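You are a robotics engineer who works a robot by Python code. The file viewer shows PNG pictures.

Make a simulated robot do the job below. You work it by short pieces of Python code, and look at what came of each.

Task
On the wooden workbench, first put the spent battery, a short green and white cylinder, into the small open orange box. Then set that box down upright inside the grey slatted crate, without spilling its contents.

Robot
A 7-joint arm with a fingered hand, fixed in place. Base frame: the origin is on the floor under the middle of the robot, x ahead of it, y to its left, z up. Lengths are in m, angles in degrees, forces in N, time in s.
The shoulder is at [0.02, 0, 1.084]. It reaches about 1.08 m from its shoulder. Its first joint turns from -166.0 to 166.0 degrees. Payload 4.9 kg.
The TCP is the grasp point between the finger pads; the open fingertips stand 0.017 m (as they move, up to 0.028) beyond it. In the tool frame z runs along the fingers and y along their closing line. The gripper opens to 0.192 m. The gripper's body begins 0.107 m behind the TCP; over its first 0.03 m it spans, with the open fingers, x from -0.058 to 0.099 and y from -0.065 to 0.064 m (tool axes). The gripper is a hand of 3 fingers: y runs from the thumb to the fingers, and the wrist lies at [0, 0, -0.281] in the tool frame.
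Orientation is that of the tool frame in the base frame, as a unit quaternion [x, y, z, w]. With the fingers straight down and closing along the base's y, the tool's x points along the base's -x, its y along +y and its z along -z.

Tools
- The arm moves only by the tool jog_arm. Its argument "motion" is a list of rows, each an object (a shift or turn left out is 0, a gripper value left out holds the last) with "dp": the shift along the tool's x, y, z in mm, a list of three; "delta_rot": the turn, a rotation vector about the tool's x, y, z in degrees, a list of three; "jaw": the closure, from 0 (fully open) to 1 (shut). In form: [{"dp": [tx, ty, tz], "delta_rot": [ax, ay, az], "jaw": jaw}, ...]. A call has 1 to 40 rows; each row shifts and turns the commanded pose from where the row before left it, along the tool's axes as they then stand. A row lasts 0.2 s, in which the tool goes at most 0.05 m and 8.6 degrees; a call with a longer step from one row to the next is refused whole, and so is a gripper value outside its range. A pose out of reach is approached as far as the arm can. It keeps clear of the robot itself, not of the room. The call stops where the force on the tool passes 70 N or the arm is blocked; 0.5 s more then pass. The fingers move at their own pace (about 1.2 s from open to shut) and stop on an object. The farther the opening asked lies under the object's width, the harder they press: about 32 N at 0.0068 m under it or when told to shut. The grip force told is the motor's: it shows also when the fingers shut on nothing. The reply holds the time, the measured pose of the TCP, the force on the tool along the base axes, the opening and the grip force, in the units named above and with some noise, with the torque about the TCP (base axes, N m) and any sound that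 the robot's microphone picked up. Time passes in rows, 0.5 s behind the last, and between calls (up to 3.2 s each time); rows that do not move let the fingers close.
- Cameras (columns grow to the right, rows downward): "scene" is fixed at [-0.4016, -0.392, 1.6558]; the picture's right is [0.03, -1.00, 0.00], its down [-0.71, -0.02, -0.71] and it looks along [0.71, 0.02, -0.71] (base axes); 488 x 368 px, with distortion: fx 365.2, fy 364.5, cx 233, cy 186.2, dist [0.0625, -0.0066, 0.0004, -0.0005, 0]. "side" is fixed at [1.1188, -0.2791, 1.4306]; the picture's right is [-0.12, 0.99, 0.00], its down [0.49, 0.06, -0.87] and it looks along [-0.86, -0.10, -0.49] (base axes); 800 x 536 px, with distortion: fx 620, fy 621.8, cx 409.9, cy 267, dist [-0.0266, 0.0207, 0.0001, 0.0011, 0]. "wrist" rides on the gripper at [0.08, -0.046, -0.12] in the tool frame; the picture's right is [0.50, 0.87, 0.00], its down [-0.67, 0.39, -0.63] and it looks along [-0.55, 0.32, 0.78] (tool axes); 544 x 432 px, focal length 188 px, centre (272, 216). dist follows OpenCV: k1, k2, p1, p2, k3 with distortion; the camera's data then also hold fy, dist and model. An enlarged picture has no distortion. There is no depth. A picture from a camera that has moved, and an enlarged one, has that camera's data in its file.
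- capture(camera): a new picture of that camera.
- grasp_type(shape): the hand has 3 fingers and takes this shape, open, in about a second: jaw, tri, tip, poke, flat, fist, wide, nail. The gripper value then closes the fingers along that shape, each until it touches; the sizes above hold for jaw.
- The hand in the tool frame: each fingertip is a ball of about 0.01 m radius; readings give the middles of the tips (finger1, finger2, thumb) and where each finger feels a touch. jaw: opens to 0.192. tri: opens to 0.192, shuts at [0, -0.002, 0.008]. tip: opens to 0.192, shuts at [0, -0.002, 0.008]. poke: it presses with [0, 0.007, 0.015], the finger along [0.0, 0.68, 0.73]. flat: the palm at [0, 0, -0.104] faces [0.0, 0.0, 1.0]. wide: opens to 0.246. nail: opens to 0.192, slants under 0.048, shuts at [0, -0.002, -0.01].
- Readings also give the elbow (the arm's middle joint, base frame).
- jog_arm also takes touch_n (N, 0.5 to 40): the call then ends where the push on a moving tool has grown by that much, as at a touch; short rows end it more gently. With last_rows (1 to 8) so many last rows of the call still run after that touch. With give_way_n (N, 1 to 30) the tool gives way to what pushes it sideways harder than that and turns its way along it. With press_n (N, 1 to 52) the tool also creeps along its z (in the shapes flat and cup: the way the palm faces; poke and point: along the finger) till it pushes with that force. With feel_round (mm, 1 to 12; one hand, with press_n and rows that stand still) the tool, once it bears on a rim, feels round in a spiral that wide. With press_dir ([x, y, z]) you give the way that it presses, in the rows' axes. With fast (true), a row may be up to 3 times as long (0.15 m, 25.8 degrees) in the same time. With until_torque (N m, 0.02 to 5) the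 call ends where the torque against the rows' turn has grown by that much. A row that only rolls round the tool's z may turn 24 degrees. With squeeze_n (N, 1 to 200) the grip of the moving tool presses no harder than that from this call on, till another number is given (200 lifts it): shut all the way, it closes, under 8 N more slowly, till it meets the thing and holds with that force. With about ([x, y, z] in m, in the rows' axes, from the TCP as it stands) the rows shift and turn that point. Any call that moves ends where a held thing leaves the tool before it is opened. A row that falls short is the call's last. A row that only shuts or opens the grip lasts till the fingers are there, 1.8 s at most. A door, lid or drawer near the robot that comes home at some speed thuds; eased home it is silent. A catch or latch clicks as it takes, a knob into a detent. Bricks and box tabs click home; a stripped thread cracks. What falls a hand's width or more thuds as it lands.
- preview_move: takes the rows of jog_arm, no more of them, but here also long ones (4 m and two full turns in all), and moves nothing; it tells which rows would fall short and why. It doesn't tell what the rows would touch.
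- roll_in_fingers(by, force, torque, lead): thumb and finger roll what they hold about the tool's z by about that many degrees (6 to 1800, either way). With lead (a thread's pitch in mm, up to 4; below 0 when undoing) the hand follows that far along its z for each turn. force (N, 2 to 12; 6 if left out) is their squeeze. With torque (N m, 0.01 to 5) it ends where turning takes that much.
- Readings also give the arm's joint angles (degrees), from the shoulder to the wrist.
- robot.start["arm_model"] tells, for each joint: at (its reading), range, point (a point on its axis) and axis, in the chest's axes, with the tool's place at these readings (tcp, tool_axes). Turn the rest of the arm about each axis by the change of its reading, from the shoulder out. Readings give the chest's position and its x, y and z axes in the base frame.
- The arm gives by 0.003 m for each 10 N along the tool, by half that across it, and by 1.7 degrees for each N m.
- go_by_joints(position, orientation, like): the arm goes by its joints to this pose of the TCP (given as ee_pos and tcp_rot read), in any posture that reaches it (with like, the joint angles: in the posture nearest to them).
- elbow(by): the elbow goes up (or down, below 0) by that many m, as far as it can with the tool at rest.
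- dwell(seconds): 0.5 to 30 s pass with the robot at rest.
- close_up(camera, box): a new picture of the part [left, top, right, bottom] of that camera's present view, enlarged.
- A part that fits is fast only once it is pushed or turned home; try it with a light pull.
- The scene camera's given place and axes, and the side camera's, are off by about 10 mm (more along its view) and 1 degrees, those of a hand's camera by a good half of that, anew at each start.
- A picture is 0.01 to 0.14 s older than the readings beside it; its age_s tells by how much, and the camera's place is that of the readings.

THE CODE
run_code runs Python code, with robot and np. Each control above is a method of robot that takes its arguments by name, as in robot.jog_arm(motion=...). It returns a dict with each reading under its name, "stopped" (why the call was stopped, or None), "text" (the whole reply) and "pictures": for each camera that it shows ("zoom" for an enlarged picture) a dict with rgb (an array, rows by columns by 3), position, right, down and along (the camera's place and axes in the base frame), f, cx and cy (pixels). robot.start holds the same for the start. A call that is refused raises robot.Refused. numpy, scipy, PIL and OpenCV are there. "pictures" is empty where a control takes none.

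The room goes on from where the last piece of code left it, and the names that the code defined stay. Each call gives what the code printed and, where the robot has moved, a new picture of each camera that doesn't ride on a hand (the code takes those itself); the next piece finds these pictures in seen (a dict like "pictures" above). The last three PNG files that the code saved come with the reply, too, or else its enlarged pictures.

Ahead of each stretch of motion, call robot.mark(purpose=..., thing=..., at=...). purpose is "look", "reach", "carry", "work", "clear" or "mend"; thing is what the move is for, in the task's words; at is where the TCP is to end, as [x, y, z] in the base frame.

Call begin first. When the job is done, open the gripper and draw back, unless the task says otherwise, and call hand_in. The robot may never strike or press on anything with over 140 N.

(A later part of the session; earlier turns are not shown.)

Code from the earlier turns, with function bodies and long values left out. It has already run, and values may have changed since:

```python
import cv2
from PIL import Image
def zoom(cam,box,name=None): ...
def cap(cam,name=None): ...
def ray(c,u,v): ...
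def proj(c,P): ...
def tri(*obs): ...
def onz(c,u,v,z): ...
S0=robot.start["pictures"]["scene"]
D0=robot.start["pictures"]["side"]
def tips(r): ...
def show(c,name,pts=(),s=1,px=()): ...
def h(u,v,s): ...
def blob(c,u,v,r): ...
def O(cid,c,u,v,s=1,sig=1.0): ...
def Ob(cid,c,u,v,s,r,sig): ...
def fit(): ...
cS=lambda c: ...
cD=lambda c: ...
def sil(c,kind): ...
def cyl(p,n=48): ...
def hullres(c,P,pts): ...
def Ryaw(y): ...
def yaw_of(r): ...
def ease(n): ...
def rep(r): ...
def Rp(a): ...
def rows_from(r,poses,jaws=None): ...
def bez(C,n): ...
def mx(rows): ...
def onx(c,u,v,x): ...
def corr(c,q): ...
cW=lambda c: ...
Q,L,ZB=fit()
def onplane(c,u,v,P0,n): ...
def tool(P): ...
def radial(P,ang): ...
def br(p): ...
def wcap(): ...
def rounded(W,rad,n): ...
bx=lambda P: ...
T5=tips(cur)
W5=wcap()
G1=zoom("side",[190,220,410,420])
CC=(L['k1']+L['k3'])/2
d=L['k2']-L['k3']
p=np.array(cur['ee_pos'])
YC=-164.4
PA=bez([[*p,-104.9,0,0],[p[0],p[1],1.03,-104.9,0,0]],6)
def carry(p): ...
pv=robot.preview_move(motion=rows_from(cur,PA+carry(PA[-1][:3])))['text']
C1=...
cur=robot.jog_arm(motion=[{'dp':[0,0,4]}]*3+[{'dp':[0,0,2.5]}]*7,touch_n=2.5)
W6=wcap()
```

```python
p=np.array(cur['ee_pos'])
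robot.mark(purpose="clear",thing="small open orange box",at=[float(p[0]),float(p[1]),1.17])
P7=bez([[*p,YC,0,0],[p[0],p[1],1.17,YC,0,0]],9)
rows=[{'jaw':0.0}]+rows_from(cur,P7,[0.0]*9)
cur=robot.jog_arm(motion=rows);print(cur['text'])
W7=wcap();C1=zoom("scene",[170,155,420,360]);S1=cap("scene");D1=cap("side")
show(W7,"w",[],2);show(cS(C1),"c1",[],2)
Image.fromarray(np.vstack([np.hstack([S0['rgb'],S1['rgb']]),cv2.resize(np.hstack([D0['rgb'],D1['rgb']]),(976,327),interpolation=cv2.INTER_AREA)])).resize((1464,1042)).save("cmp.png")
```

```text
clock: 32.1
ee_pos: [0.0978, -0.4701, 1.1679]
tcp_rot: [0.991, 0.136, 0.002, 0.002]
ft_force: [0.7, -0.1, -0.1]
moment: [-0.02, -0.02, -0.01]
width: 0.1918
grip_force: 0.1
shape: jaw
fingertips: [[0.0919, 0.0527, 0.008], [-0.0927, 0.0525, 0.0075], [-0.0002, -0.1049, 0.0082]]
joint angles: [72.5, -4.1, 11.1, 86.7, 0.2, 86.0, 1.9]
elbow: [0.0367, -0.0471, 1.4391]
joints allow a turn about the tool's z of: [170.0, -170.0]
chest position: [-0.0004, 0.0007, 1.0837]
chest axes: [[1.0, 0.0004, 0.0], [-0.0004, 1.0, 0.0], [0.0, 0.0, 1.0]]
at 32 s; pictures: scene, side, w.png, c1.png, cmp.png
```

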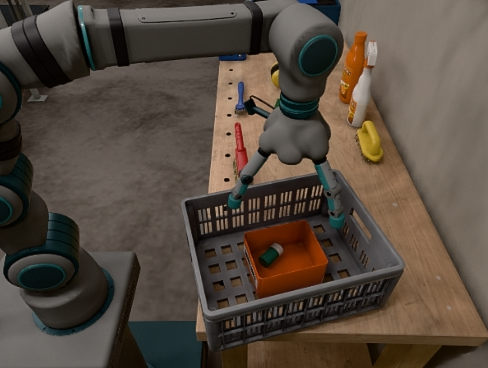

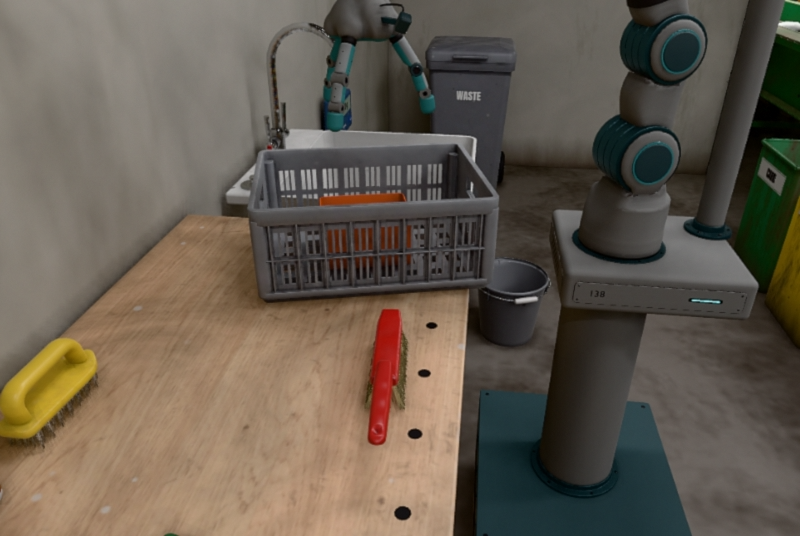

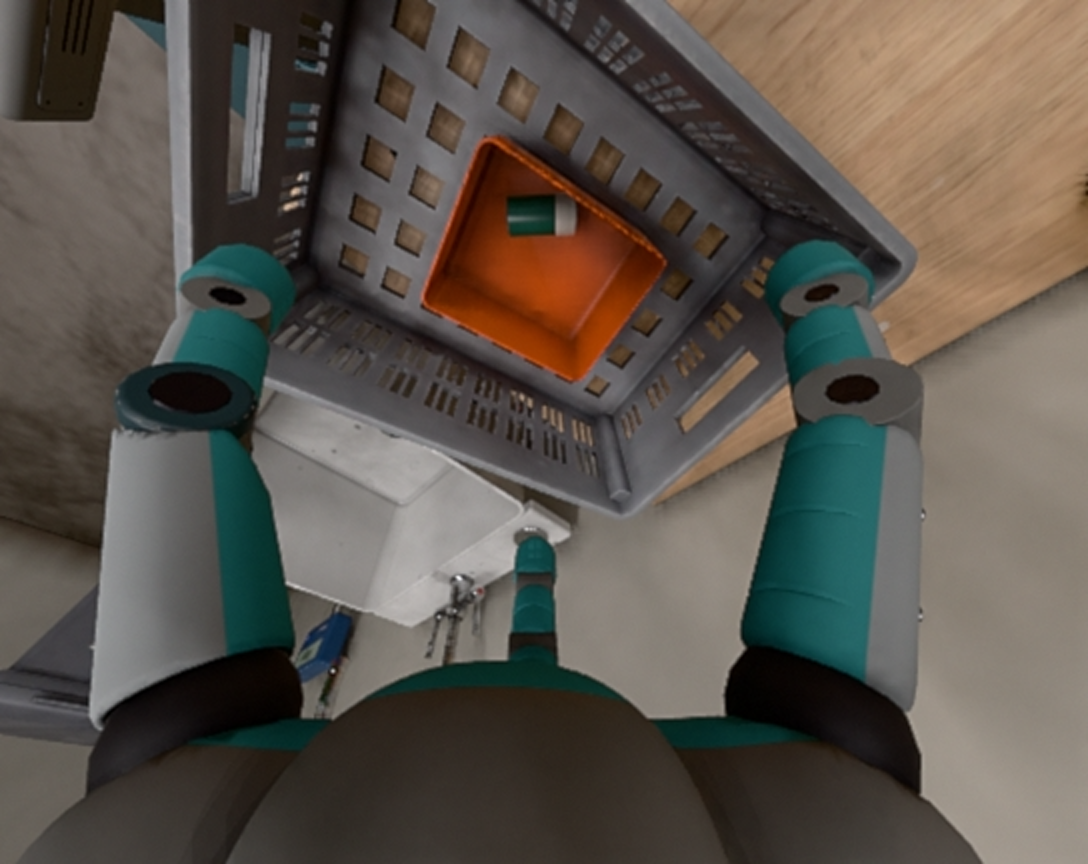

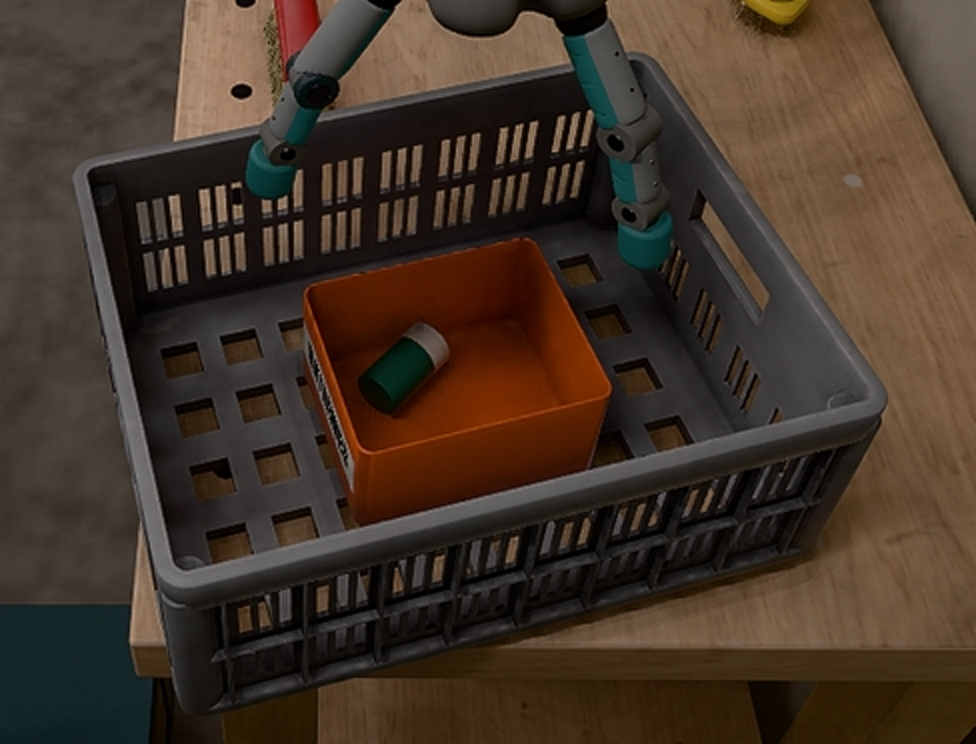

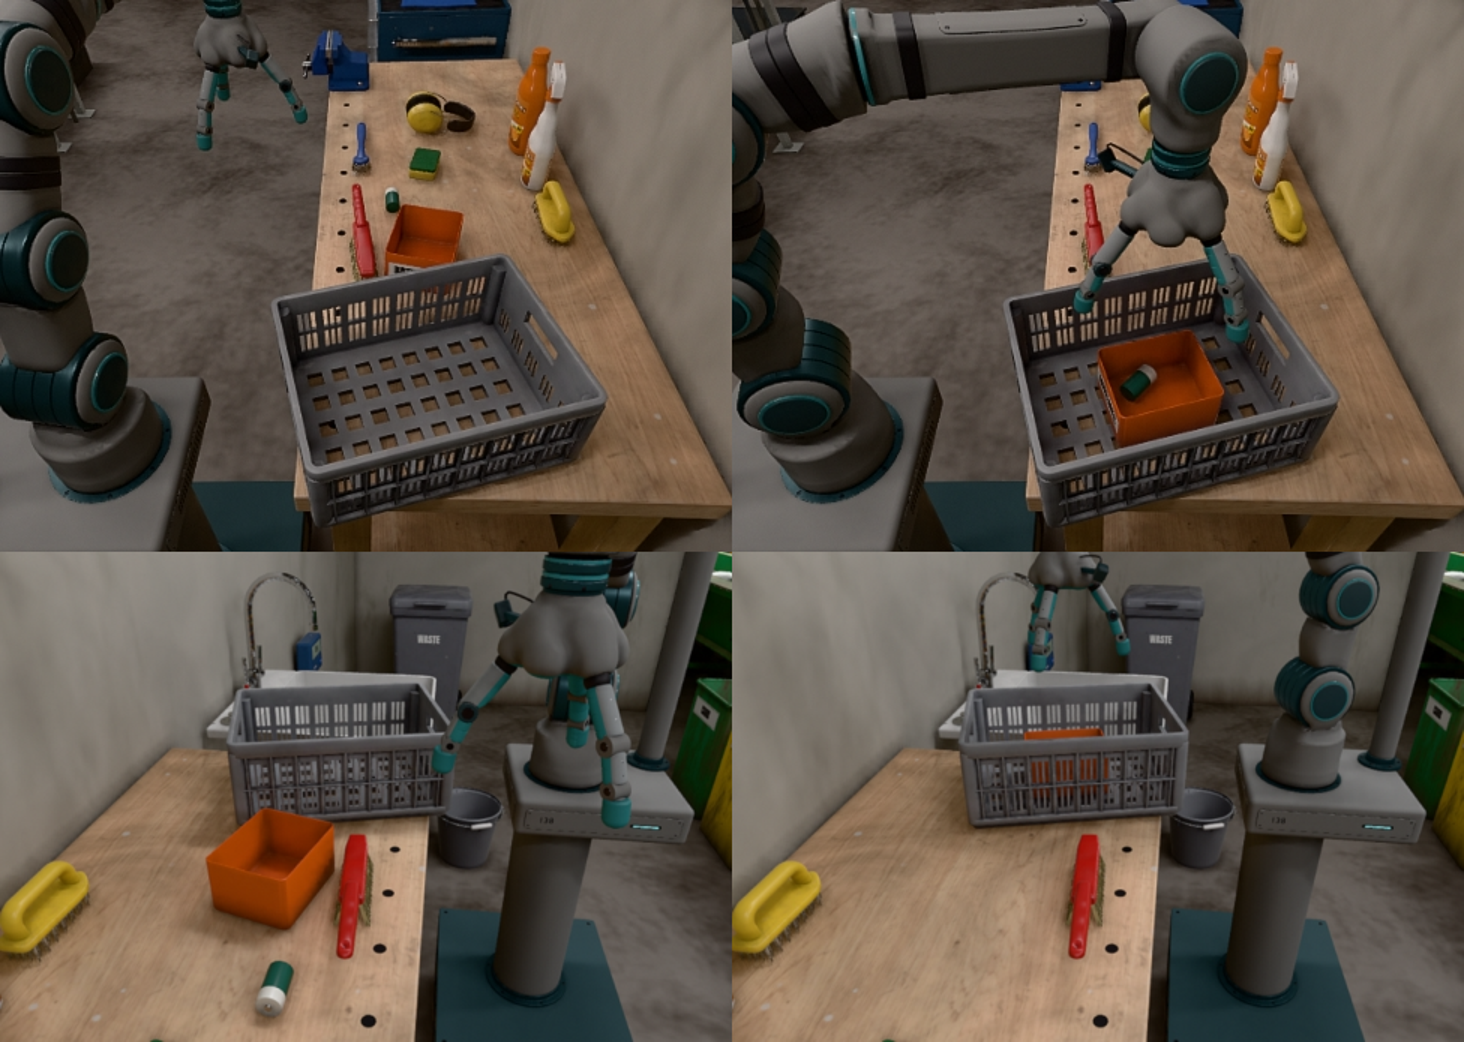

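Request:
hand_in()

```text
Handed in.
```

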